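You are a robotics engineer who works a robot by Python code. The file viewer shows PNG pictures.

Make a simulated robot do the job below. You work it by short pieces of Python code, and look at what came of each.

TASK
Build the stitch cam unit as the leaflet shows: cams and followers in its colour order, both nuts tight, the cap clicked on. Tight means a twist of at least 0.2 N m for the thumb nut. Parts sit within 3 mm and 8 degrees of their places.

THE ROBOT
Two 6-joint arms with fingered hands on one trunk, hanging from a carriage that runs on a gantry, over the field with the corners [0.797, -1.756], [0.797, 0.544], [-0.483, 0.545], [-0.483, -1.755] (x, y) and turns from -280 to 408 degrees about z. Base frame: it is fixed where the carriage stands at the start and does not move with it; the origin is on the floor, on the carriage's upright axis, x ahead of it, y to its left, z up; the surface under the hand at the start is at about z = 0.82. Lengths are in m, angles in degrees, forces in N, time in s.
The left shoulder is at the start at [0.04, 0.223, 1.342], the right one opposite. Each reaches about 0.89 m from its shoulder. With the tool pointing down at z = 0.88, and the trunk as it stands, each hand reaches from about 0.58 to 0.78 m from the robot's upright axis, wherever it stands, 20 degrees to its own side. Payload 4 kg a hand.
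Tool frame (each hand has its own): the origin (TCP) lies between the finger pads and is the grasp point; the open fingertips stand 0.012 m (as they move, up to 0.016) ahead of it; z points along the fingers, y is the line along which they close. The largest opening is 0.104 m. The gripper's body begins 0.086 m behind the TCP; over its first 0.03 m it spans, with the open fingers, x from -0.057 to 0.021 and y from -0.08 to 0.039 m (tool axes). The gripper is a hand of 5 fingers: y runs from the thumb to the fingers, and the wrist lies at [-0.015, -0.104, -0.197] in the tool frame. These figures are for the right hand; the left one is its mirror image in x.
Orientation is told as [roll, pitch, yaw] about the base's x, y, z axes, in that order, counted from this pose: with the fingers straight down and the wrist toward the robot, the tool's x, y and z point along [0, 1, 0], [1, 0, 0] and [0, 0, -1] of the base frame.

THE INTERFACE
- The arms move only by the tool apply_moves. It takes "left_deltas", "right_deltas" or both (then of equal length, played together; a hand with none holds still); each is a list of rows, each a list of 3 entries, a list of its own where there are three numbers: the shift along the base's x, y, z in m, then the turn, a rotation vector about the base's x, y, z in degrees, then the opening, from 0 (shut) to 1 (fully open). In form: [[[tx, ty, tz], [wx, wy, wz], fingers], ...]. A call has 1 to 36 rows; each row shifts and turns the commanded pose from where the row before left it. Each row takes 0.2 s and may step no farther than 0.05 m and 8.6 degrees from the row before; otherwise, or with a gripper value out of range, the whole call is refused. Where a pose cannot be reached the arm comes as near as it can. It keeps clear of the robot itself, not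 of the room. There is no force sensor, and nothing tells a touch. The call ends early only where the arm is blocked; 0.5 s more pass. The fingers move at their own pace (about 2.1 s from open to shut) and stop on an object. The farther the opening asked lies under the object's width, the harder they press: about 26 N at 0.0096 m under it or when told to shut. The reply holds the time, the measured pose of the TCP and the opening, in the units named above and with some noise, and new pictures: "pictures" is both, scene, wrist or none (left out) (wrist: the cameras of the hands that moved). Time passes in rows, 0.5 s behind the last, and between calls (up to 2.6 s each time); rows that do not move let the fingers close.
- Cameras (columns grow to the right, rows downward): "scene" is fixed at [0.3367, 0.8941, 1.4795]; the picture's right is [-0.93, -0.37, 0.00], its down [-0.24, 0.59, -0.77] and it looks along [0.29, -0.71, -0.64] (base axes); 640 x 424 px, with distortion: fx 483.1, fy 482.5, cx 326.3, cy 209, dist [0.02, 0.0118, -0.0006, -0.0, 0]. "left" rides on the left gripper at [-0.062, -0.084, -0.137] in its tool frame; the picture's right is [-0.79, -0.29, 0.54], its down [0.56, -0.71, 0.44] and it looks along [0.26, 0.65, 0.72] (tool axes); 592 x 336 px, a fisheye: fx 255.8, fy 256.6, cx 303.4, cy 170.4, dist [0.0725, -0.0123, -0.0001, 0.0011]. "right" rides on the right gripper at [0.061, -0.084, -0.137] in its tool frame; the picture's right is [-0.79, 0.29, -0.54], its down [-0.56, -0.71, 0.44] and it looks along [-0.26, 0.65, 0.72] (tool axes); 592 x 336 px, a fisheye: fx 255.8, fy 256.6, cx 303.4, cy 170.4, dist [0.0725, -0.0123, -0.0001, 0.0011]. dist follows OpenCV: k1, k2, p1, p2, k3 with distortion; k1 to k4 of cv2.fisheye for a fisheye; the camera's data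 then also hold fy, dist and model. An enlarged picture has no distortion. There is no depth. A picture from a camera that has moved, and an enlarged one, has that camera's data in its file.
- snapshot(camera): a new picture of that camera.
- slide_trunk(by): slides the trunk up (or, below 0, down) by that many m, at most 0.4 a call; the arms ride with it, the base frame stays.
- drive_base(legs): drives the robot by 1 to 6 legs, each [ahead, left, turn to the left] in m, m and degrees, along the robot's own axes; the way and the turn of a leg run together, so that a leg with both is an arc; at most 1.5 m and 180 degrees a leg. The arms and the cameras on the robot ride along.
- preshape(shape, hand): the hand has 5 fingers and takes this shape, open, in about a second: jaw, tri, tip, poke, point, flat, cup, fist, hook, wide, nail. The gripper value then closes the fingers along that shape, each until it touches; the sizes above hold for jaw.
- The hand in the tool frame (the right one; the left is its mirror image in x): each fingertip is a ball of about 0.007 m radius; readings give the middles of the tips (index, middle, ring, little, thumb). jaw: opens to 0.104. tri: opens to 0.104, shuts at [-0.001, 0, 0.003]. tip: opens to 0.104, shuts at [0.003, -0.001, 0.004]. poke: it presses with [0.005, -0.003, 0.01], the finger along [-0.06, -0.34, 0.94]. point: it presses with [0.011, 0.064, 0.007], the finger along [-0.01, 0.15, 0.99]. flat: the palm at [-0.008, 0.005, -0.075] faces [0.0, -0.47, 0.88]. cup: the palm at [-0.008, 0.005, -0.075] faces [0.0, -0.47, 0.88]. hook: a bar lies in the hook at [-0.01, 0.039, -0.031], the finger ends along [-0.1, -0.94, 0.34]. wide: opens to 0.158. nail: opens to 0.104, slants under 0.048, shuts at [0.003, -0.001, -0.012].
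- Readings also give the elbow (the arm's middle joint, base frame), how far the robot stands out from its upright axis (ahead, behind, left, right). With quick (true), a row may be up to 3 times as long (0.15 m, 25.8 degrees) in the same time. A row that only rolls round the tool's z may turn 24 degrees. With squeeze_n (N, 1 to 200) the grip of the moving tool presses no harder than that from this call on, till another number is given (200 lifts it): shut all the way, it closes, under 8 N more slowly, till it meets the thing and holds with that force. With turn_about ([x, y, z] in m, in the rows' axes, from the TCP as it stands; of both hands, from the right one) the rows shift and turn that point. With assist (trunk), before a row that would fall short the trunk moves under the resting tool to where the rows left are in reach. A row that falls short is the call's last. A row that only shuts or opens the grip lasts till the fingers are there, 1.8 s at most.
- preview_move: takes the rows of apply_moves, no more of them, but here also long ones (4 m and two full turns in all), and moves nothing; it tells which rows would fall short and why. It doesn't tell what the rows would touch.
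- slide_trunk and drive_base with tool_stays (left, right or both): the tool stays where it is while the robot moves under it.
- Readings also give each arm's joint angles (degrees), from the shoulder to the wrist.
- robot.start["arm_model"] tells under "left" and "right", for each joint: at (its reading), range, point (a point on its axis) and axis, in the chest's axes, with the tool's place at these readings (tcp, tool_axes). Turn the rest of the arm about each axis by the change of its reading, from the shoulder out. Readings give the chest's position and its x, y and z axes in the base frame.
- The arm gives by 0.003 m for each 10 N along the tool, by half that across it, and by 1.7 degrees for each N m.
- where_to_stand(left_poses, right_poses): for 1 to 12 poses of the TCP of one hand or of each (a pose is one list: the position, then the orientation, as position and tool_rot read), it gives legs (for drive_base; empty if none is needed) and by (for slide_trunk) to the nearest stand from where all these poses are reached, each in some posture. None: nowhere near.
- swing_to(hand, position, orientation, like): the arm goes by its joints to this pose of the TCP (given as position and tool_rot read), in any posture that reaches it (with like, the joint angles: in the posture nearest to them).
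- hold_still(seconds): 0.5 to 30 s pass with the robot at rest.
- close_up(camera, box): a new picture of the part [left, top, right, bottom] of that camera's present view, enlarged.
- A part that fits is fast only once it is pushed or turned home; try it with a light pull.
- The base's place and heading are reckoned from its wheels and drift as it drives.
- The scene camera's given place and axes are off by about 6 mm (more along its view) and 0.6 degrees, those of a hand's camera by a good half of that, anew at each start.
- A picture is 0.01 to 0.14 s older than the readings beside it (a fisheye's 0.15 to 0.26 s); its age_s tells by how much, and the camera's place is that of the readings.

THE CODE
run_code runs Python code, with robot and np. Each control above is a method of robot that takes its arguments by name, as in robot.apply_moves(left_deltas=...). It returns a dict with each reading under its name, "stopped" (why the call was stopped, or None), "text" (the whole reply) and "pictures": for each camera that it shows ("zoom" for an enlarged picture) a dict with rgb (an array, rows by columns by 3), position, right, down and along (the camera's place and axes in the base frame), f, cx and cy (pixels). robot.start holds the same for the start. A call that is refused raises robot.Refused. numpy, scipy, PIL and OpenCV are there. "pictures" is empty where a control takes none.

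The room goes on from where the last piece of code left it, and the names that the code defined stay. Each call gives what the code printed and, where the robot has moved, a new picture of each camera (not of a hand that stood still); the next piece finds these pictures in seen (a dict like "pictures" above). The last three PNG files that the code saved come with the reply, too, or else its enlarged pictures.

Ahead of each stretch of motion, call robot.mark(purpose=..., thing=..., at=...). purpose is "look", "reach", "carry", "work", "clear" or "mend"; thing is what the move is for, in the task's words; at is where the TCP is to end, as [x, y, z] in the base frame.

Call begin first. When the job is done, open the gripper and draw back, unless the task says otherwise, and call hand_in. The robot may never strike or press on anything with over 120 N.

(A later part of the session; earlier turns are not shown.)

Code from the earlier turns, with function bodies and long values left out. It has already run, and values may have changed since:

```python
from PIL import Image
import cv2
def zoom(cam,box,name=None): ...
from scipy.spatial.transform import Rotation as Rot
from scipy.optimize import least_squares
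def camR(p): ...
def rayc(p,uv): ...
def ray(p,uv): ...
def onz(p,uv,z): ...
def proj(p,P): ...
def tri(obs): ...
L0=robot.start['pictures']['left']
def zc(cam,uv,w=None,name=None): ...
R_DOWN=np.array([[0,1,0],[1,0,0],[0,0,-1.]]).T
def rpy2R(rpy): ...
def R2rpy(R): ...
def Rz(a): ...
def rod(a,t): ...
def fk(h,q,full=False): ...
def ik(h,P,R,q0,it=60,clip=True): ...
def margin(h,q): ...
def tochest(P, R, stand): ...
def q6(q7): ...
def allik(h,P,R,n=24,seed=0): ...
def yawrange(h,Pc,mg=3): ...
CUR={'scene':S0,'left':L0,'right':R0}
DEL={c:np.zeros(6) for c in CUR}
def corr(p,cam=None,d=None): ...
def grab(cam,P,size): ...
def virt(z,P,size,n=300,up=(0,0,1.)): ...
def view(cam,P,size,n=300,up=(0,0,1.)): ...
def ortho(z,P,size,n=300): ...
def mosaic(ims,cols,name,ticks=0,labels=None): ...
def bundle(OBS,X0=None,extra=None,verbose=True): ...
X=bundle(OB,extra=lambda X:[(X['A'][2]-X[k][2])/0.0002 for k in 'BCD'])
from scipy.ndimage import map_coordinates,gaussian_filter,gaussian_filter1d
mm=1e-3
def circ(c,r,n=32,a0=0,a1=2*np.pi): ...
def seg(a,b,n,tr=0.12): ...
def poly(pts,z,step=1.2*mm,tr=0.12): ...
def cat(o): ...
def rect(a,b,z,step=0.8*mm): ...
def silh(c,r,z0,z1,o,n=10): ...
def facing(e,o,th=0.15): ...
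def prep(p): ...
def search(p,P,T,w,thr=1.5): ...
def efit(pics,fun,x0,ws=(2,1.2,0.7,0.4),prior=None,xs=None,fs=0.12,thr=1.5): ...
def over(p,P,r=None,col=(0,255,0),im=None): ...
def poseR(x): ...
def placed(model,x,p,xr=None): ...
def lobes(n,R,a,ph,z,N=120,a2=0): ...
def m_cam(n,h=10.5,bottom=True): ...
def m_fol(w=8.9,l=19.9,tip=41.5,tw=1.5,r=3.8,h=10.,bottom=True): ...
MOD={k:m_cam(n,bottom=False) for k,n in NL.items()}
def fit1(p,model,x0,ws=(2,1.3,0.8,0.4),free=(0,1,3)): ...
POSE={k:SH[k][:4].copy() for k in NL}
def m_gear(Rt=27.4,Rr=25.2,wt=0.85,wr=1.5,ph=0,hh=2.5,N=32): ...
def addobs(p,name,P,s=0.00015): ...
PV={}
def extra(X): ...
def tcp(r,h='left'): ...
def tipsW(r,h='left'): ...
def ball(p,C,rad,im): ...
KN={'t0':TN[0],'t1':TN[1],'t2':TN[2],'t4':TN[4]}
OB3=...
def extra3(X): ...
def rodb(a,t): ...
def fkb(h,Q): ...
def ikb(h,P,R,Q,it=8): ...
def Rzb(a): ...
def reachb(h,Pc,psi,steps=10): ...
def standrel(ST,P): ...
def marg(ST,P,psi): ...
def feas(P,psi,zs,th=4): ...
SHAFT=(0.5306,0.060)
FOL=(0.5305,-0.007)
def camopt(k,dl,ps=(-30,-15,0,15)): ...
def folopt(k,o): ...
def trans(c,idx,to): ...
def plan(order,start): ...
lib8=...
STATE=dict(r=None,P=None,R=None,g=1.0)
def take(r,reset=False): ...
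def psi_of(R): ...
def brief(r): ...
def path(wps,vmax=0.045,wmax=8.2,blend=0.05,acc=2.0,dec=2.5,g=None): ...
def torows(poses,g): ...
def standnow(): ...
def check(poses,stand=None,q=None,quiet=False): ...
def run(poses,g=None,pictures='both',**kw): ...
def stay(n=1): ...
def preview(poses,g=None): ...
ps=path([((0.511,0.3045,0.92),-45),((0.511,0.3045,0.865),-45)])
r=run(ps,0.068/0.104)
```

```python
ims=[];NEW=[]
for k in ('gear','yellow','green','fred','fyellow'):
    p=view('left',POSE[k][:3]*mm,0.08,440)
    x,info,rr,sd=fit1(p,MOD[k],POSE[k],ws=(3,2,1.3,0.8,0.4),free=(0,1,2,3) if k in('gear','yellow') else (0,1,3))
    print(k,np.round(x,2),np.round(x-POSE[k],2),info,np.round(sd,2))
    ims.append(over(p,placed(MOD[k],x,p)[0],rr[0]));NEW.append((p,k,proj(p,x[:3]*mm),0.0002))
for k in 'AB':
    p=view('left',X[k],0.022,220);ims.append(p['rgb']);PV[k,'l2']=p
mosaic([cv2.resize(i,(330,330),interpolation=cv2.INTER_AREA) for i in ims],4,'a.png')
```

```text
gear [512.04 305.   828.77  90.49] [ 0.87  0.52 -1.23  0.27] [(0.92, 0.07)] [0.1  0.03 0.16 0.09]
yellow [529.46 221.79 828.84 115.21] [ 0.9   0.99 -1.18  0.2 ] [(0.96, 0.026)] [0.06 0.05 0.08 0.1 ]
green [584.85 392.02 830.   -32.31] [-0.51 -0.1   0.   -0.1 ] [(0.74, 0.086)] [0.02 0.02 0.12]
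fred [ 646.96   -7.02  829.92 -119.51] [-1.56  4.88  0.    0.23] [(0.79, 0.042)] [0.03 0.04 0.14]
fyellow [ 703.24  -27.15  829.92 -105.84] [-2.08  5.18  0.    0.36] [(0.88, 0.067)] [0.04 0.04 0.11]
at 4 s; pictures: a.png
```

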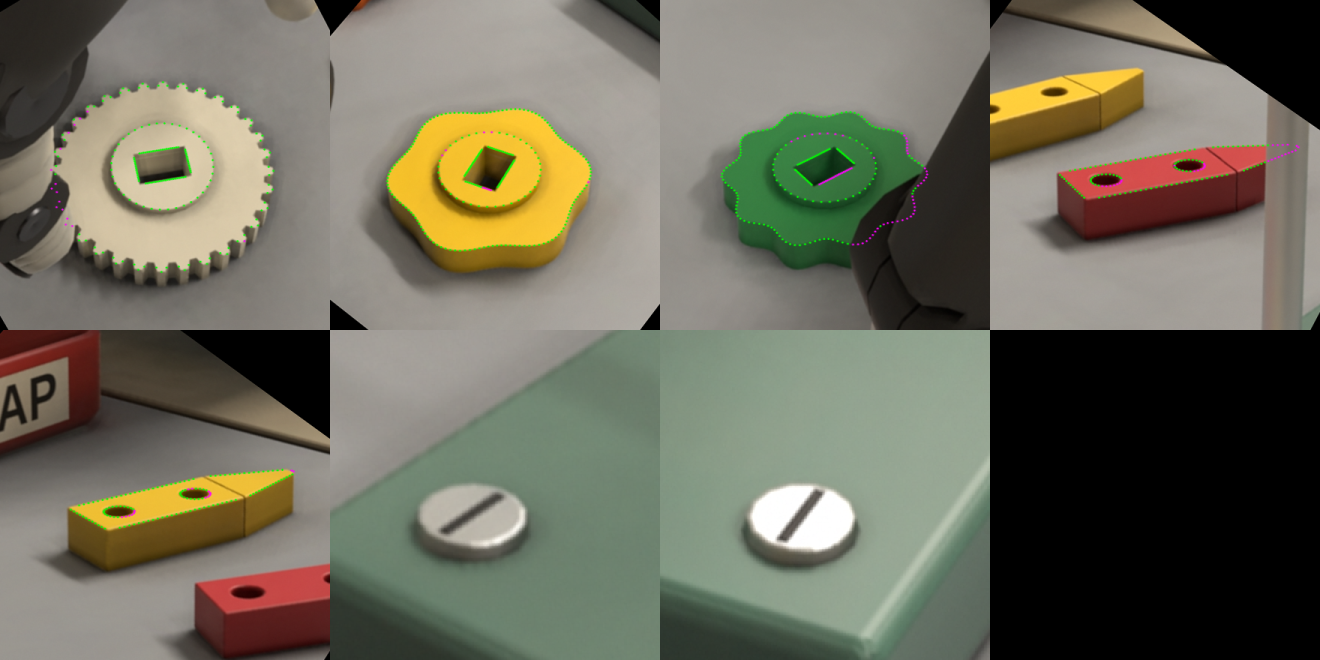

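```python
p=NEW[1][0];x,info,rr,sd=fit1(p,MOD['yellow'],np.array([529.46,221.79,828.84,115.21]),ws=(0.8,0.4),free=(0,1,2,3))
def fun(y,p,i,yr):
    o=poseR(x).T@(p['position']-x[:3]*mm);P,T=facing(lobes(6,25*mm,2.95*mm,0,0,100),o,0.5);P=P+[0,0,-y[0]*mm]
    return P@poseR(x).T+x[:3]*mm,T@poseR(x).T
print('cam height',efit([p],fun,[10.5],ws=(1.5,0.8,0.4))[:2])
p=NEW[3][0];x,info,rr,sd=fit1(p,MOD['fred'],np.array([646.96,-7.02,829.92,-119.51]),ws=(0.8,0.4))
def fun(y,p,i,yr): return placed(m_fol(8.95,19.8,40.7,1.45,3.68,h=y[0]),x,p)
print('follower height',efit([p],fun,[10.5],ws=(1.5,0.8,0.4))[:2])
T=tipsW(STATE['r']);ims=[]
for cam,C in (('scene',T[4]),('scene',T[1]),('left',T[0]),('left',T[4])):
    p=view(cam,C,0.05,330);im=p['rgb'].copy()
    for c in T[[0,1,4]]: im=ball(p,c,0.007,im)
    ims.append(im)
mosaic(ims,4,'a.png')
```

```text
cam height (array([10.7245]), [(1.0, 0.013)])
follower height (array([11.0145]), [(0.75, 0.042)])
at 4 s; pictures: a.png
```

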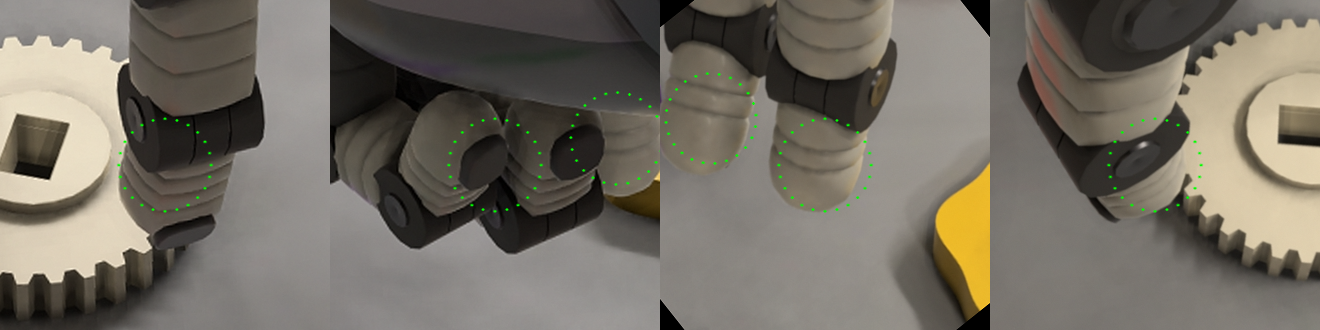

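```python
def tiltx(psi,a): return a*np.array([-np.sin(np.radians(psi)),np.cos(np.radians(psi)),0])
robot.mark(purpose='reach',thing='white gear',at=[0.512,0.305,0.830])
tg=STATE['P']+np.array([0.3,1.8,-35.2])*mm
ps=path([(tg,-45,0.3,tiltx(-45,-1.0))],acc=1,dec=2)
n=len(ps);ps=ps+[ps[-1]]*2
r=run(ps,[STATE['g']]*(n+1)+[0.045/0.104],squeeze_n=14)
p=view('left',POSE['gear'][:3]*mm,0.085,500);q=view('scene',POSE['gear'][:3]*mm,0.1,500)
mosaic([p,q],2,'a.png')
```

```text
t 5.4 stopped None pos [0.5118, 0.3077, 0.8312] rot [-0.1, -0.5, -45.1] w 0.0551 q [11.3, 17.6, 0.0, 89.5, 44.3, -74.3, -46.4] base [-0.0016, -0.001, 0.0] chest z 1.3427
  tips [[-0.0077, 0.0309, 0.004], [0.0101, 0.0314, 0.004], [0.0257, -0.0065, -0.0549], [0.0418, -0.0102, -0.0625], [0.0001, -0.0379, 0.0034]]
  err mm [0.5 1.4 1.4] deg [ 0.28  0.42 -0.1 ]
at 5 s; pictures: scene, left, a.png
```

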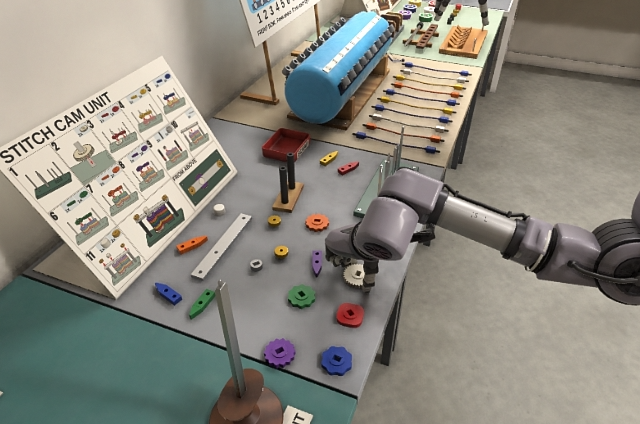

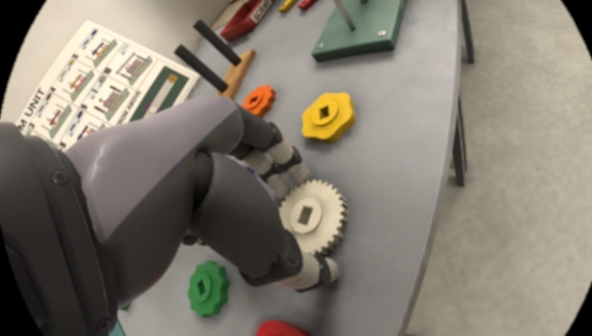

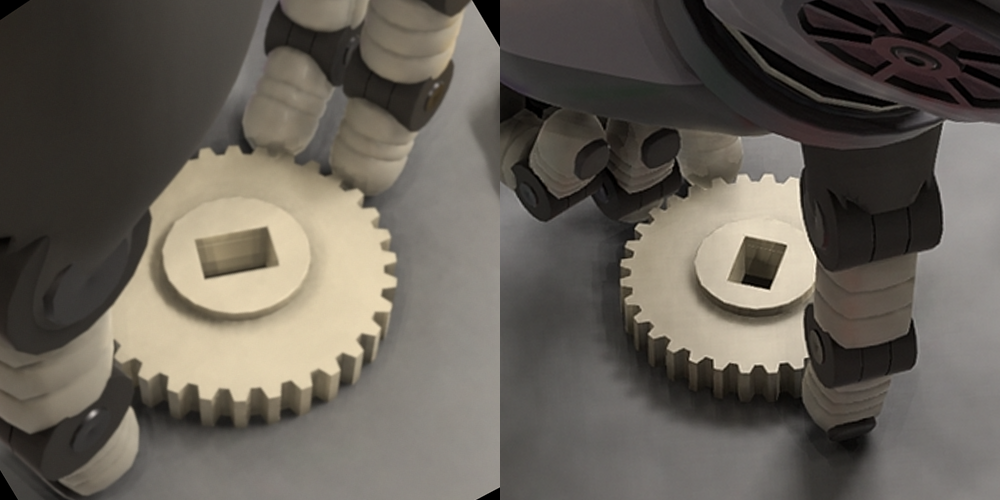

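```python
lib9=r'''
def x2T(x): return x[:3]*mm,poseR(x)
def T2x(P,R,yawnear=None):
    z=R[:,2];ax=np.cross([0,0,1.],z);s=np.linalg.norm(ax);rv=ax/s*np.arcsin(min(s,1)) if s>1e-9 else np.zeros(3)
    R2=Rot.from_rotvec(rv).as_matrix().T@R;yaw=np.degrees(np.arctan2(R2[1,0],R2[0,0]))
    if yawnear is not None: yaw=(yaw-yawnear+180)%360-180+yawnear
    return np.r_[np.array(P)/mm,yaw,np.degrees(rv[:2])]
def inhand(x):
    P,R=tcp(STATE['r']);p,r_=x2T(x);return R.T@(p-P),R.T@r_
def fromhand(H,PR=None):
    P,R=PR or tcp(STATE['r']);return T2x(P+R@H[0],R@H[1])
def coarse(p,model,x0,rng=6,step=1.0,yaws=(0,)):
    """grid search over x,y,yaw on the edge strength"""
    S=prep(p);gx_=np.gradient(gaussian_filter(S,(1.5,1.5,0)),axis=1);gy_=np.gradient(gaussian_filter(S,(1.5,1.5,0)),axis=0)
    best=(-1,None);H,W=S.shape[:2]
    for dy_ in yaws:
        x=np.array(x0,float);x[3]+=dy_;P,T=placed(model,x,p);uv=proj(p,P);t=proj(p,P+1e-4*T)-uv;t/=np.linalg.norm(t,axis=1,keepdims=True)
        Jx=proj(p,P+[mm,0,0])-uv;Jy=proj(p,P+[0,mm,0])-uv
        g=np.arange(-rng,rng+1e-6,step);A,B=[a.ravel() for a in np.meshgrid(g,g)]
        q=uv[None]+A[:,None,None]*Jx[None]+B[:,None,None]*Jy[None];u=np.clip(np.round(q[...,0]).astype(int),0,W-1);v=np.clip(np.round(q[...,1]).astype(int),0,H-1)
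        e=np.linalg.norm(gx_[v,u]*(-t[None,:,1:2])+gy_[v,u]*t[None,:,0:1],axis=2);sc=np.minimum(e,5).mean(1);i=sc.argmax()
        if sc[i]>best[0]: x[0]+=A[i];x[1]+=B[i];best=(sc[i],x.copy())
    return best[1]
def fit6(p,model,x0,rng=5,yaws=(-6,-3,0,3,6),free=(0,1,2,3,4,5)):
    x0=np.r_[x0,0,0][:6]
    x=coarse(p,model,x0,rng,0.5,yaws) if rng else x0
    x=fit1(p,model,x,ws=(1.0,0.7),free=[f for f in free if f in(0,1,3)])[0]
    return fit1(p,model,x,ws=(0.9,0.7,0.5,0.35,0.3),free=free)
'''
exec(lib9)
ims=[]
for pp in (p,q):
    x,info,rr,sd=fit6(pp,MOD['gear'],POSE['gear'],6,free=(0,1,2,3,4,5) if pp is p else (0,1,3,4,5))
    print(pp['cam'],np.round(x,2),info,np.round(sd,2));ims.append(over(pp,placed(MOD['gear'],x,pp)[0],rr[0]))
    if pp is p: HG=inhand(x);print(HG)
T=tipsW(STATE['r']);print(T[[0,1,4]]/mm)
for i,pp in enumerate((p,q)):
    for c in T[[0,1,4]]: ims[i]=ball(pp,c,0.007,ims[i])
mosaic(ims,2,'a.png')
```

```text
left [510.77 306.87 830.43  90.24  -0.2    0.27] [(0.8, 0.062)] [0.16 0.04 0.21 0.11 0.19 0.22]
(array([-0.0013, -0.0002,  0.0008]), array([[ 0.7029, -0.7113,  0.004 ],
       [-0.7113, -0.7029,  0.0096],
       [-0.004 , -0.0096, -0.9999]]))
scene [508.78 307.49 830.    90.01  -0.16  -0.09] [(0.78, 0.053)] [0.02 0.02 0.1  0.1  0.14]
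[[528.176  280.3484 827.4832]
 [541.1375 292.5585 827.4565]
 [485.1361 334.5904 827.4692]]
at 5 s; pictures: a.png
```

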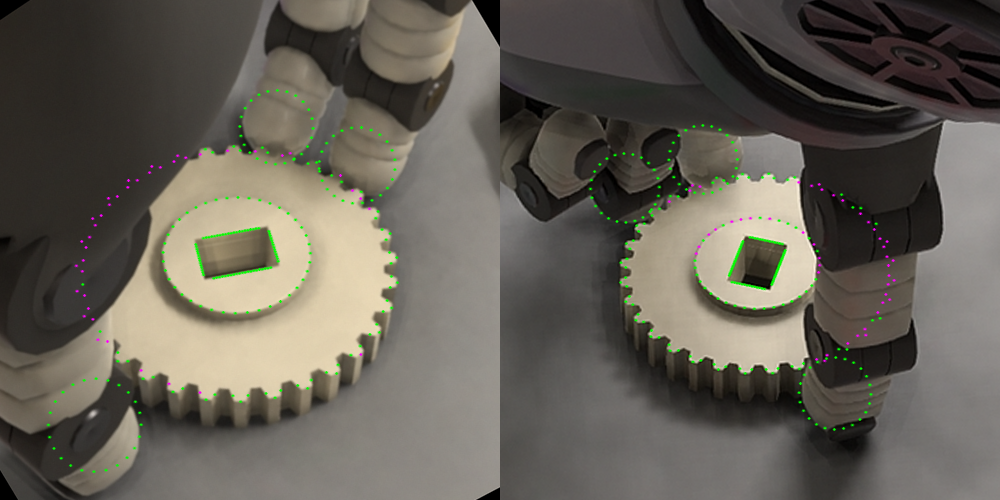

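```python
robot.mark(purpose='reach',thing='white gear',at=[0.512,0.305,0.831])
ps=[(STATE['P']+[0,0,0.0007],STATE['R'],STATE['psi'])]*2
r=run(ps)
p=view('left',POSE['gear'][:3]*mm,0.095,500);q=view('scene',POSE['gear'][:3]*mm,0.1,500)
ims=[]
for pp in (p,q):
    x,info,rr,sd=fit6(pp,MOD['gear'],POSE['gear'],6,free=(0,1,2,3,4,5) if pp is p else (0,1,3,4,5))
    print(pp['cam'],np.round(x,2),info,np.round(sd,2));ims.append(over(pp,placed(MOD['gear'],x,pp)[0],rr[0]))
    if pp is p: HG=inhand(x);print(HG)
mosaic(ims,2,'a.png')
```

```text
t 6.4 stopped None pos [0.5109, 0.3064, 0.8316] rot [-0.1, -0.6, -45.1] w 0.0454 q [11.3, 17.6, 0.0, 89.5, 44.4, -74.3, -46.5] base [-0.0016, -0.001, 0.0] chest z 1.3427
  tips [[-0.0081, 0.0276, 0.0038], [0.0095, 0.0269, 0.0043], [0.0264, -0.0064, -0.0632], [0.0418, -0.0085, -0.0683], [0.0005, -0.0353, 0.0029]]
  err mm [-0.4  0.1  1.1] deg [ 0.21  0.35 -0.1 ]
left [508.75 308.71 830.64  89.96  -0.45   0.43] [(0.74, 0.047)] [0.14 0.03 0.2  0.09 0.19 0.2 ]
(array([ 0.0001, -0.0032,  0.0009]), array([[ 0.7064, -0.7078,  0.0091],
       [-0.7079, -0.7063,  0.0101],
       [-0.0007, -0.0136, -0.9999]]))
scene [507.86 307.87 830.    89.81  -0.05  -0.  ] [(0.77, 0.056)] [0.02 0.02 0.09 0.1  0.16]
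at 6 s; pictures: scene, left, a.png
```

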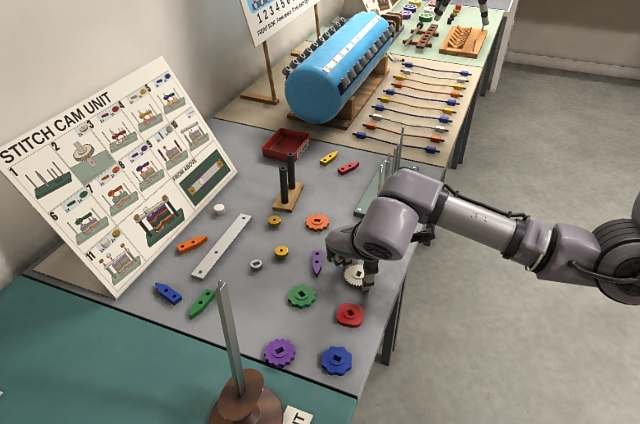

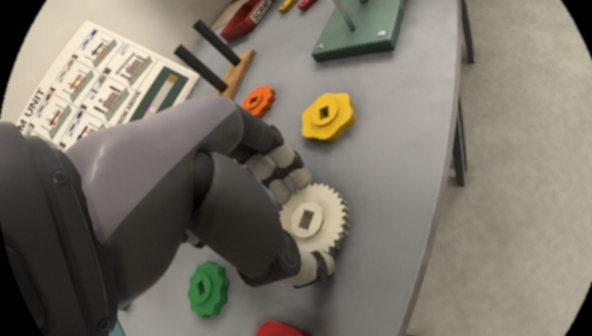

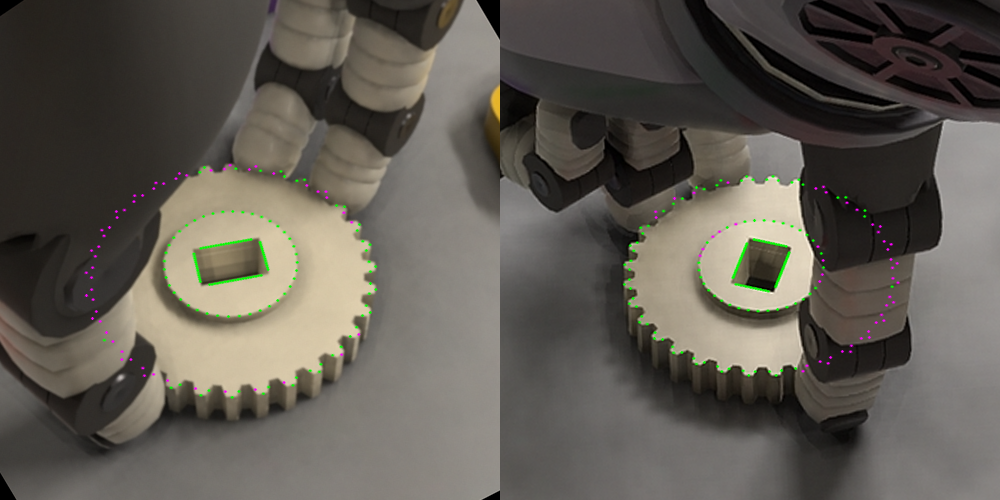

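```python
def best_stand(tasks,x=(-0.15,0.3),y=(-0.2,0.4),z=(1.40,1.46),hd=(-80,0),near=None,wn=10,top=4):
    S=np.stack(np.meshgrid(np.arange(x[0],x[1]+1e-6,0.02),np.arange(y[0],y[1]+1e-6,0.02),np.arange(z[0],z[1]+1e-6,0.02),np.arange(hd[0],hd[1]+1e-6,5),indexing='ij'),-1).reshape(-1,4)
    M=np.array([marg(S,P,psi) for P,psi in tasks]);m=np.minimum(M.min(0),15)
    sc=m-(wn*(np.hypot(*(S[:,:2]-near[:2]).T)+np.abs(S[:,3]-near[3])/200) if near is not None else 0)
    for i in np.argsort(-sc)[:top]: print(np.round(S[i],3),np.round(M[:,i]))
    return S[np.argmax(sc)]
t1=[([*SHAFT,0.865],-45),([*SHAFT,0.965],-45),([.491,.399,0.83],7),([.491,.399,0.9],7),([.648,-.012,0.83],-30)]
best_stand(t1,near=standnow());print()
best_stand(t1[:4],near=standnow());print()
t2=[([*FOL,0.87],-180),([*FOL,0.965],-180),([.648,-.012,0.83],-30),([.705,-.033,0.83],-16),([.529,.221,0.83],25),([*SHAFT,0.865],0),([*SHAFT,0.965],0)]
best_stand(t2,near=np.array([0,0,1.45,-30]));print()
best_stand(t2+t1[:2],near=np.array([0,0,1.45,-30]))
```

```text
[ -0.01  -0.02   1.4  -15.  ] [23. 23. 27. 30. 16.]
[  0.01  -0.02   1.44 -15.  ] [22. 22. 22. 28. 15.]
[  0.01  -0.02   1.42 -15.  ] [22. 22. 24. 28. 16.]
[  0.01  -0.02   1.4  -15.  ] [22. 22. 26. 29. 15.]

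[ -0.01  -0.02   1.42 -10.  ] [18. 16. 29. 30.]
[ -0.01  -0.02   1.44 -10.  ] [18. 17. 27. 30.]
[ -0.01  -0.02   1.46 -10.  ] [18. 17. 24. 30.]
[ -0.01  -0.02   1.4  -10.  ] [17. 16. 30. 30.]

[  0.05   0.14   1.46 -70.  ] [18. 18. 28. 29. 21. 30. 17.]
[  0.07   0.14   1.46 -70.  ] [18. 15. 28. 29. 20. 30. 17.]
[  0.09   0.14   1.46 -70.  ] [18. 16. 29. 30. 19. 27. 15.]
[  0.13   0.14   1.46 -70.  ] [18. 17. 29. 30. 18. 20. 17.]

[  0.07   0.2    1.46 -75.  ] [20. 19. 29. 30. 24. 29. 22. 27. 18.]
[  0.09   0.2    1.46 -75.  ] [20. 17. 29. 30. 23. 27. 22. 27. 18.]
[  0.05   0.22   1.46 -75.  ] [18. 15. 29. 29. 27. 30. 25. 29. 22.]
[  0.11   0.2    1.46 -75.  ] [20. 19. 29. 30. 23. 23. 20. 27. 16.]
at 6 s; pictures: none, as the robot has not moved
```

```python
print([round(float(marg(np.array([0,0,1.46,-20]),P,psi)[0])) for P,psi in t1])
lib10=r'''
def afterbase(r,st0):
    """the commanded pose rides along with the carriage"""
    take(r);st1=standnow();dh=st1[3]-st0[3]
    P=Rz(dh)@(STATE['P']-st0[:3])+st1[:3];Pm,Rm=tcp(r)
    print('ride vs reading mm',np.round((P-Pm)/mm,1))
    STATE['P']=P;STATE['R']=Rz(dh)@STATE['R'];STATE['psi']+=dh;brief(r)
def drive(x,y,hd):
    st0=standnow();d=Rz(-st0[3])@np.array([x-st0[0],y-st0[1],0]);th=np.radians(hd-st0[3])
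    if abs(th)>1e-3:
        a,b=np.sin(th)/th,(1-np.cos(th))/th;d[:2]=np.linalg.solve([[a,-b],[b,a]],d[:2])
    r=robot.drive_base(legs=[[float(d[0]),float(d[1]),float(hd-st0[3])]]);afterbase(r,st0);return r
def slide(by):
    st0=standnow();r=robot.slide_trunk(by=by);afterbase(r,st0);return r
'''
exec(lib10)
robot.mark(purpose='carry',thing='white gear',at=[0.531,0.060,0.87])
r=slide(0.118)
r=drive(-0.0012,0.0004,-20)
```

```text
[25, 25, 18, 25, 10]
ride vs reading mm [ 1.4 -0.2 -1. ]
t 8.4 stopped None pos [0.5117, 0.3055, 0.9487] rot [-0.2, -0.9, -45.0] w 0.0466 q [11.1, 17.6, 0.0, 89.3, 44.8, -73.8, -46.7] base [-0.0016, -0.001, 0.0] chest z 1.4599
  tips [[-0.0081, 0.0276, 0.0038], [0.0095, 0.0269, 0.0043], [0.0272, -0.0037, -0.0647], [0.0431, -0.0079, -0.0702], [0.0005, -0.0353, 0.0029]]
ride vs reading mm [ 0.2 -3.6 -0.9]
t 10.0 stopped None pos [0.5845, 0.1154, 0.9481] rot [-0.2, -0.9, -64.9] w 0.0468 q [11.1, 17.6, 0.0, 89.4, 44.8, -73.9, -46.6] base [0.0016, 0.0, -20.1] chest z 1.4594
  tips [[-0.0076, 0.0292, 0.0035], [0.0095, 0.0269, 0.0043], [0.0272, -0.0037, -0.0647], [0.043, -0.0059, -0.0699], [0.0005, -0.0353, 0.0029]]
at 10 s; pictures: scene, right, left
```

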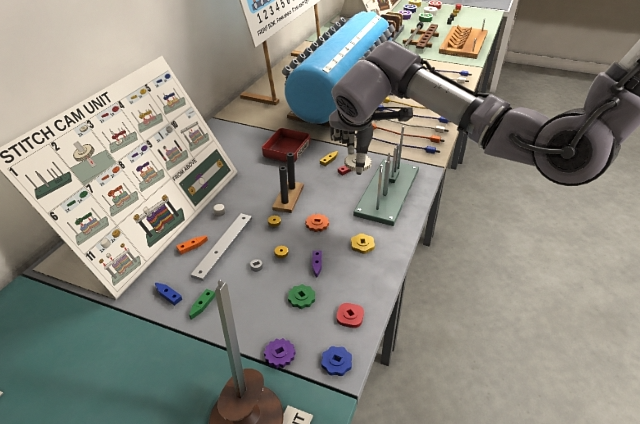

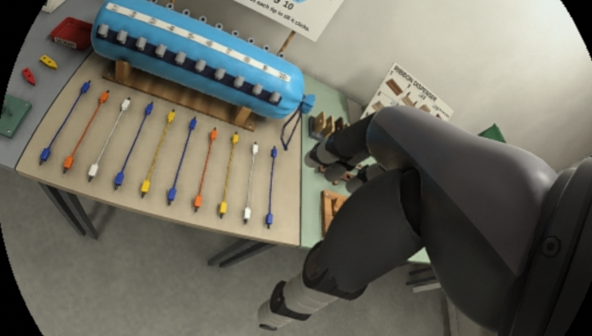

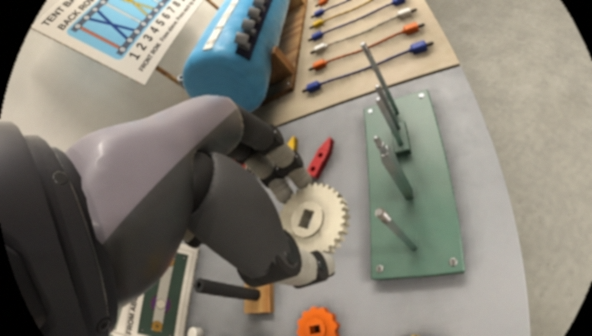

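```python
STATE['P']=np.array([0.5843,0.1145,0.9476])
ims=[];lab=[]
for n in ('A','B','C','D','stud1','shaft','pin1','pin2','stud2'):
    PV[n,'l3']=view('left',X[n],0.024,240);ims.append(PV[n,'l3']);lab.append(n)
mosaic(ims,5,'a.png',ticks=20,labels=lab)
pb=view('left',[0.531,0.04,0.88],0.24,900);Image.fromarray(pb['rgb']).save('b.png')
```

```text
at 10 s; pictures: a.png, b.png
```

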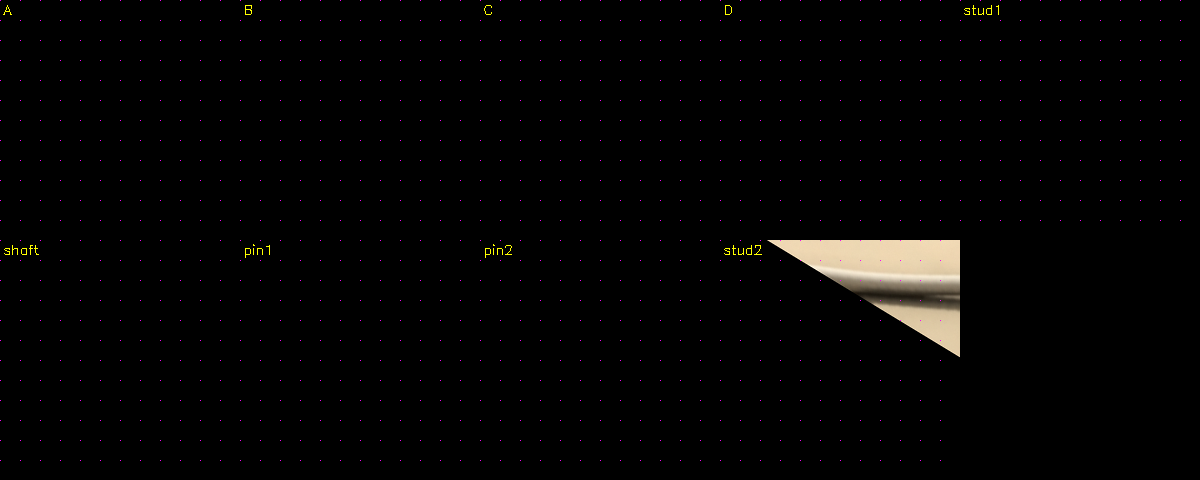

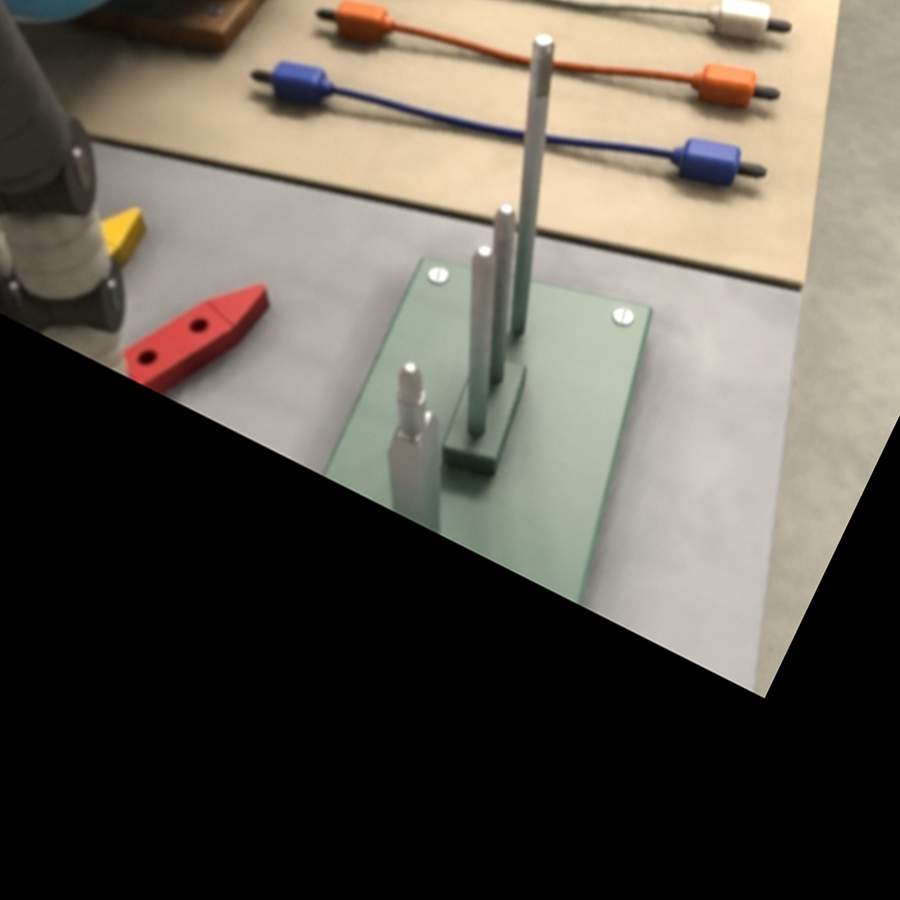

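```python
lib11=r'''
def take(r,reset=False):
    STATE['r']=r;STATE['fresh']=set()
    if reset or STATE['P'] is None: STATE['P'],STATE['R']=tcp(r)
_grab=grab if '_grab' not in globals() else _grab
def fresh(cam):
    if cam!='scene' and cam not in STATE.setdefault('fresh',set()):
        CUR[cam]=robot.snapshot(camera=cam)['pictures'][cam];STATE['fresh'].add(cam)
def grab(cam,P,size): fresh(cam);return _grab(cam,P,size)
'''
exec(lib11)
ims=[];lab=[]
for n in ('A','B','C','D','stud1','shaft','pin1','pin2','stud2'):
    PV[n,'l3']=view('left',X[n],0.024,240);ims.append(PV[n,'l3']);lab.append(n)
mosaic(ims,5,'a.png',ticks=20,labels=lab)
pb=view('left',[0.531,0.05,0.88],0.24,900);Image.fromarray(pb['rgb']).save('b.png')
```

```text
at 10 s; pictures: a.png, b.png
```

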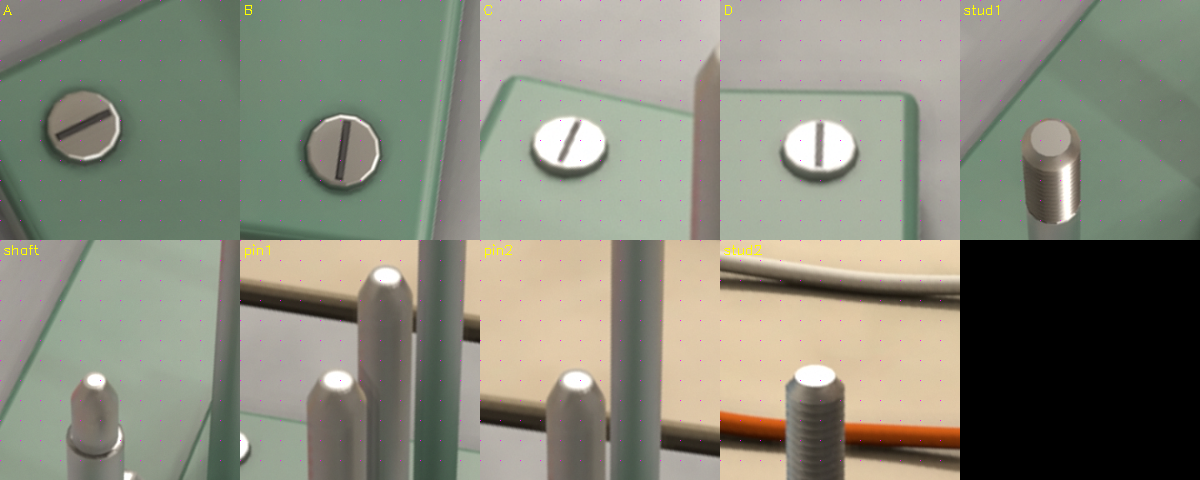

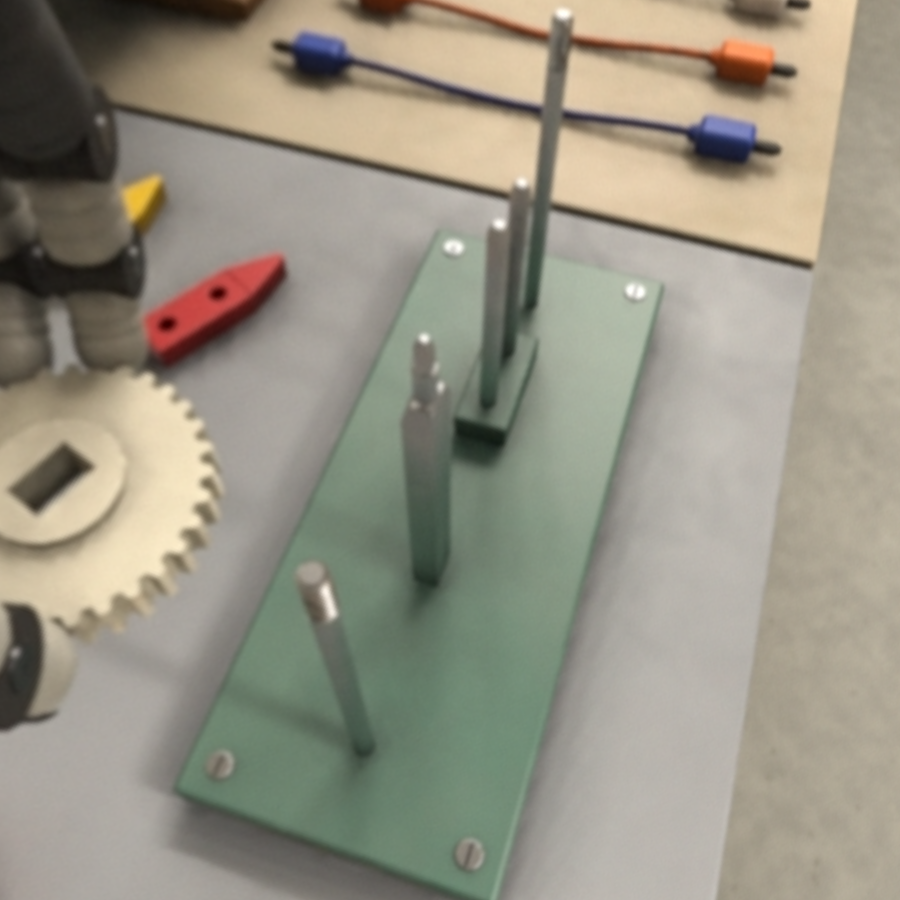

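```python
lib12=r'''
def pid(p): return (p['cam'],)+tuple(np.round(p['oraw'],4))
def bundle2(OBS,X0,extra,psig,verbose=True):
    names=sorted({o[1] for o in OBS});cams=list(DEL);pids=sorted({pid(o[0]) for o in OBS if o[0]['cam']!='scene'})
    dc=np.array([(o[0].get('Rv',np.eye(3))@rayc(o[0],o[2])[0]) for o in OBS]);Rr=np.array([o[0]['Rraw'] for o in OBS]);Or=np.array([o[0]['oraw'] for o in OBS])
    ci=np.array([cams.index(o[0]['cam']) for o in OBS]);ni=np.array([names.index(o[1]) for o in OBS]);pi_=np.array([pids.index(pid(o[0]))+1 if o[0]['cam']!='scene' else 0 for o in OBS]);sg=np.array([o[3] for o in OBS])
    sig=np.array([np.r_[0.006,0.006,0.012,[0.0105]*3],np.r_[0.0035,0.0035,0.006,[0.006]*3],np.r_[0.0035,0.0035,0.006,[0.006]*3]]);PS=np.array([psig(p) for p in pids]);k=18+6*len(pids)
    def f(x,raw=False):
        D=x[:18].reshape(3,6);E=np.r_[np.zeros((1,6)),x[18:k].reshape(-1,6)];XX=x[k:].reshape(-1,3)
        w=Rot.from_rotvec(E[pi_,3:]).apply(np.einsum('nij,nj->ni',Rr,Rot.from_rotvec(D[ci,3:]).apply(dc)))
        e=np.cross(w,XX[ni]-Or-E[pi_,:3]-np.einsum('nij,nj->ni',Rr,D[ci,:3]))
        if raw: return e
        return np.concatenate([(e/sg[:,None]).ravel(),(D/sig).ravel(),(E[1:]/PS).ravel(),extra(dict(zip(names,XX)),D)])
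    x0=np.r_[np.concatenate([DEL[c] for c in cams]),np.zeros(6*len(pids)),np.concatenate([X0[n] for n in names])]
    s=least_squares(f,x0,loss='soft_l1',f_scale=2,x_scale=0.001,max_nfev=60)
    DEL.update({c:s.x[6*i:6*i+6].copy() for i,c in enumerate(cams)});e=np.linalg.norm(f(s.x,True),axis=1);sd=np.sqrt(np.diag(np.linalg.pinv(s.jac.T@s.jac)))
    for i,c in enumerate(cams): print(c,np.round(DEL[c][:3]*1e3,1),np.round(np.degrees(DEL[c][3:]),2),'sd',np.round(sd[6*i:6*i+3]*1e3,1),np.round(np.degrees(sd[6*i+3:6*i+6]),2))
    for i,p in enumerate(pids): E=s.x[18+6*i:24+6*i];print('  ',p[0],np.array(p[1:]),np.round(E[:3]*1e3,1),np.round(np.degrees(E[3:]),2))
    print('rms mm',np.sqrt((e**2).mean())*1e3,'worst',[(OBS[i][0]['cam'],OBS[i][1],round(e[i]*1e3,2)) for i in np.argsort(-e)[:4]])
    return dict(zip(names,s.x[k:].reshape(-1,3)))
RTIP=dict(A=3.55,B=3.55,C=3.55,D=3.55,stud1=2.0,stud2=2.0,pin1=1.45,pin2=1.45,shaft=0.95)
def tipobs(p,n,uv):
    p=corr(p);d=ray(p,uv)[0];P=p['position']+d*np.dot(X[n]-p['position'],d)
    x,info,rr,sd=fit1(p,lambda o:circ((0,0,0),RTIP[n]*mm,24),np.r_[P/mm,0],ws=(0.35,0.3),free=(0,1))
    u=proj(p,x[:3]*mm);return u if info[0][0]>0.8 and np.linalg.norm(u-uv)<3 else np.array(uv,float)
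'''
exec(lib12)
ann3=dict(A=(83,125),B=(103,149),C=(90,141),D=(100,145),stud1=(91,137),shaft=(96,140),pin1=(97,140),pin2=(97,140),stud2=(95,135))
OB4=[o if o[3]!=0.00015 or o[1] not in RTIP else (o[0],o[1],tipobs(o[0],o[1],o[2]),0.00012) for o in OB3]+[(o[0],o[1],o[2],0.00012) for o in NEW]
OB4+=[(PV['A','l2'],'A',tipobs(PV['A','l2'],'A',(95,122)),0.0001),(PV['B','l2'],'B',tipobs(PV['B','l2'],'B',(94,124)),0.0001)]
OB4+=[(PV[n,'l3'],n,tipobs(PV[n,'l3'],n,uv),0.00008) for n,uv in ann3.items()]
for k in ('orange','fred'):
    p=view('left',POSE[k][:3]*mm,0.08,440);x,info,rr,sd=fit6(p,MOD[k],POSE[k],6,yaws=(0,),free=(0,1,3));print(k,x,info)
    OB4.append((p,k,proj(p,x[:3]*mm),0.00015))
# fingertips in the hand camera tie the mount to the tool; the scene ones tie the world to it
def extra4(X,D):
    e=extra(X)+[v for k in KN for v in (X[k]-KN[k])/0.0004]
    e+=[(np.linalg.norm(X[a]-X[b])-l)/0.00005 for a,b,l in (('A','B',.07),('C','D',.07),('A','C',.2),('B','D',.2))]
    return np.array(e)
pL0=pid(corr(L0,'left'));pL3=pid(PV['A','l3'])
def psig(p):
    if p==pL0: return np.r_[[0.0002]*3,[0.0012]*3]
    if p==pL3: return np.r_[0.004,0.004,0.0008,0.0015,0.0015,0.006]
    return np.r_[[0.0009]*3,[0.0015]*3]
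X2=bundle2(OB4,X,extra4,psig)
for k in ('gear','red','fred','A','B','C','D','stud1','shaft','pin1','pin2','stud2'): print(k,np.round(X2[k]*1e3,2),np.round((X2[k]-X[k])*1e3,2))
```

```text
orange [638.0386 200.3107 830.0022  15.0393   0.       0.    ] [(0.89, 0.063)]
fred [ 649.9269   -7.7557  829.9224 -119.2906    0.        0.    ] [(0.93, 0.028)]
scene [ -3.1  -0.3 -10.4] [ 0.4   0.19 -0.18] sd [1.5 0.5 0.8] [0.04 0.12 0.1 ]
left [ 1.6  4.  -2.6] [-0.26  0.12  0.05] sd [0.5 0.6 0.6] [0.11 0.09 0.12]
right [-2.2 -2.6 -0.1] [ 0.21 -0.02 -0.15] sd [1.4 1.5 1.9] [0.14 0.13 0.14]
   left [0.4084 0.3201 1.0016] [-0.4  0.3  2.6] [-0.03  0.   -0.02]
   left [0.4919 0.1672 1.084 ] [-0.1 -1.8  0.7] [ 0.    0.03 -0.19]
   left [0.5082 0.3629 1.3507] [ 0.   0.  -0.1] [0.03 0.01 0.03]
   right [ 0.4021 -0.3253  1.2236] [ 0.1  0.2 -0. ] [-0.   -0.01  0.01]
rms mm 0.12556139999654176 worst [('left', 'C', np.float64(0.48)), ('scene', 't4', np.float64(0.48)), ('left', 't4', np.float64(0.41)), ('scene', 't1', np.float64(0.3))]
gear [511.79 304.95 831.16] [0.63 0.47 1.16]
red [491.89 398.95 831.15] [0.62 0.17 1.16]
fred [648.95  -9.95 831.17] [0.43 1.94 1.24]
A [566.49 134.56 835.36] [0.61 1.16 1.13]
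B [496.48 134.62 835.32] [0.89 1.17 1.09]
C [566.42 -65.46 835.39] [0.87 2.2  1.19]
D [496.43 -65.37 835.34] [1.09 2.   1.11]
stud1 [531.36 117.75 946.67] [0.63 1.36 1.  ]
shaft [531.3   61.55 942.35] [0.68 1.55 0.98]
pin1 [531.23   5.98 922.7 ] [0.72 1.71 0.95]
pin2 [531.32 -16.2  917.54] [0.82 1.85 0.93]
stud2 [531.29 -48.07 946.67] [0.91 2.03 0.99]
at 10 s; pictures: 159_zoom.png, 160_zoom.png
```

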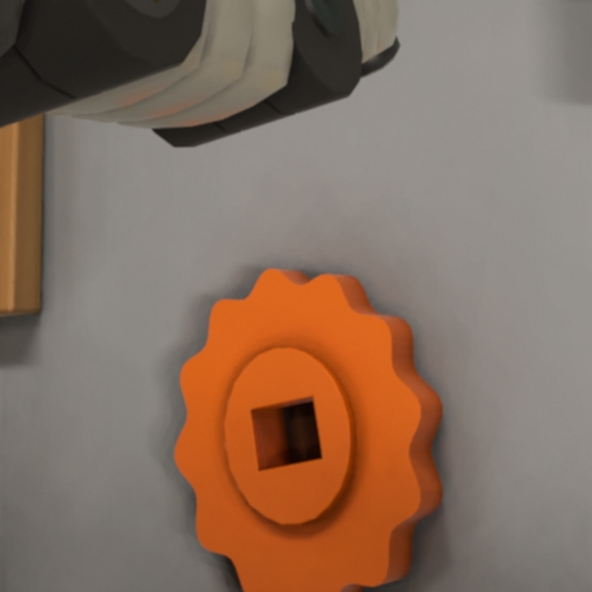

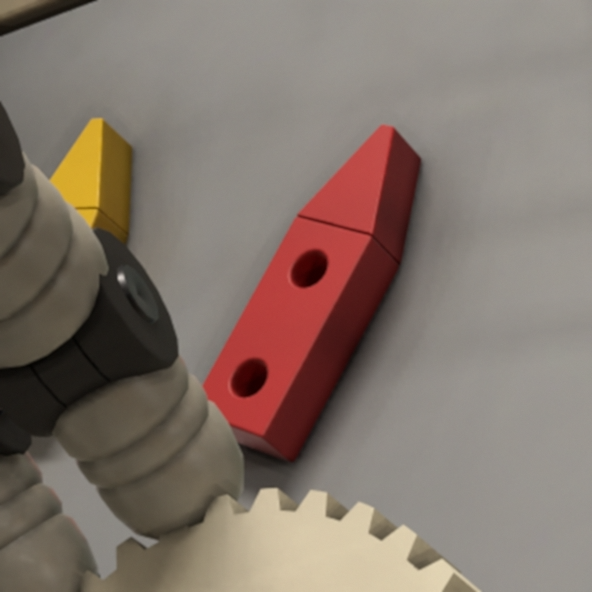

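```python
X.update(X2)
for k in POSE:
    if k in X2: POSE[k][:3]=X2[k]/mm
B0=np.array([531.3,61.55,834.3,0.,0,0])   # shaft axis on the plate's top
lib13=r'''
FEAT=dict(A=(35.19,73.03,1.05),B=(-34.82,73.07,1.05),C=(35.12,-127.0,1.05),D=(-34.87,-126.93,1.05),stud1=(0.03,56.2,112.37),shaft=(0,0,108.05),pin1=(-0.03,-55.6,88.4),pin2=(0,-77.72,83.25),stud2=(0,-109.62,112.37))
def m_feat(n,L=22):
    c=np.array(FEAT[n])*mm
    def m(o):
        E=[circ(c,RTIP[n]*mm,20 if n in'ABCD' else 12)]
        if n=='shaft': E+=[silh(c,2.5*mm,c[2]-4.5*mm,c[2]-9*mm,o,5),silh(c,3*mm,c[2]-12*mm,c[2]-19*mm,o,6)]
        elif n not in 'ABCD': E+=[silh(c,(2.9 if n[0]=='s' else 2.97)*mm,c[2]-4*mm,c[2]-L*mm,o,10)]
        return cat(E)
    return m
def m_base(names): 
    ms=[m_feat(n) for n in names];return lambda o:cat([m(o) for m in ms])
def featW(n,B): return poseR(B)@(np.array(FEAT[n])*mm)+B[:3]*mm
def visible(cam,P,lim=54):
    fresh(cam);p=corr(CUR[cam],cam);d=P-p['position'];d/=np.linalg.norm(d);uv=proj(p,P);H,W=p['rgb'].shape[:2]
    return (cam=='scene' or np.degrees(np.arccos(d@p['along']))<lim) and 8<uv[0]<W-8 and 8<uv[1]<H-8
def fitbase(cam,B,names,rng=5,free=(0,1,2,3,4,5),sig=(5,5,3,0.5,0.2,0.2),show=None):
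    B=np.array(B,float);names=[n for n in names if visible(cam,featW(n,B))]
    ctr=lambda n:featW(n,B)-[0,0,0.008*(n not in 'ABCD')]
    pics=[view(cam,ctr(n),0.034+0.001*rng,300) for n in names];ms=[m_feat(n) for n in names];x0=B.copy()
    if rng:
        best=(-1,None);g=np.arange(-rng,rng+1e-6,0.4);A_,B_=[a.ravel() for a in np.meshgrid(g,g)];pre=[]
        for p,m in zip(pics,ms):
            S=gaussian_filter(prep(p),(2,2,0));P,T=placed(m,B,p);uv=proj(p,P);t=proj(p,P+1e-4*T)-uv;t/=np.linalg.norm(t,axis=1,keepdims=True)
            pre.append((np.gradient(S,axis=1),np.gradient(S,axis=0),uv,t,[proj(p,P+e*mm)-uv for e in np.eye(3)]))
        for dz in (np.arange(-2.5,2.6,0.5) if 2 in free else [0]):
            sc=0
            for gx_,gy_,uv,t,J in pre:
                q=uv[None]+A_[:,None,None]*J[0]+B_[:,None,None]*J[1]+dz*J[2];u=np.clip(np.round(q[...,0]).astype(int),0,299);v=np.clip(np.round(q[...,1]).astype(int),0,299)
                sc=sc+np.minimum(np.linalg.norm(gx_[v,u]*(-t[None,:,1:2])+gy_[v,u]*t[None,:,0:1],axis=2),6).mean(1)
            i=sc.argmax()
            if sc[i]>best[0]: best=(sc[i],np.r_[A_[i],B_[i],dz])
        x0[:3]+=best[1]
    free=list(free);sig=np.array(sig)
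    def full(y): x=x0.copy();x[free]=y;return x
    y,info,sd,rr=efit(pics,lambda y,p,i,yr:placed(ms[i],full(y),p,full(yr)),x0[free],(0.9,0.6,0.4,0.3),prior=lambda y:((full(y)-B)/sig)[free])
    x=full(y);print(cam,'base',np.round(x,2),'sd',np.round(sd,2),{n:i[0] for n,i in zip(names,info)})
    ims=[cv2.resize(over(p,placed(m,x,p)[0],r_),(150,150),interpolation=cv2.INTER_AREA) for p,m,r_ in zip(pics,ms,rr)]
    return x,ims
'''
exec(lib13)
BL,i1=fitbase('left',B0,list(FEAT));BS,i2=fitbase('scene',B0,list(FEAT),rng=0,free=(0,1,3))
mosaic(i1+i2,9,'a.png')
ims=[]
for cam,B in (('left',BL),('scene',BS)):
    for zc_ in (0.92,0.85):
        p=view(cam,[0.5313,0.0615+(B[1]-B0[1])*mm,zc_],0.05,450)
        m=lambda o:cat([rect(8*mm,12*mm,z*mm) for z in (0,83)]+[seg([a*4*mm,b*6*mm,0],[a*4*mm,b*6*mm,83*mm],60,0) for a in(1,-1) for b in (1,-1)]+[circ((0,0,z*mm),3*mm,16) for z in (88,98)])
        ims.append(over(p,placed(m,B,p)[0]))
mosaic(ims,2,'b.png')
```

```text
left base [531.97  63.41 833.51   0.19  -0.02  -0.01] sd [0.02 0.03 0.04 0.01 0.01 0.02] {'A': 1.0, 'B': 1.0, 'C': 1.0, 'D': 1.0, 'stud1': 1.0, 'shaft': 0.91, 'pin1': 1.0, 'pin2': 0.91, 'stud2': 1.0}
scene base [531.33  61.63 834.3    0.01   0.     0.  ] sd [0.01 0.03 0.01] {'A': 1.0, 'B': 0.95, 'C': 0.65, 'D': 1.0, 'stud1': 1.0, 'shaft': 0.88, 'pin1': 1.0, 'pin2': 0.69, 'stud2': 1.0}
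at 10 s; pictures: a.png, b.png
```

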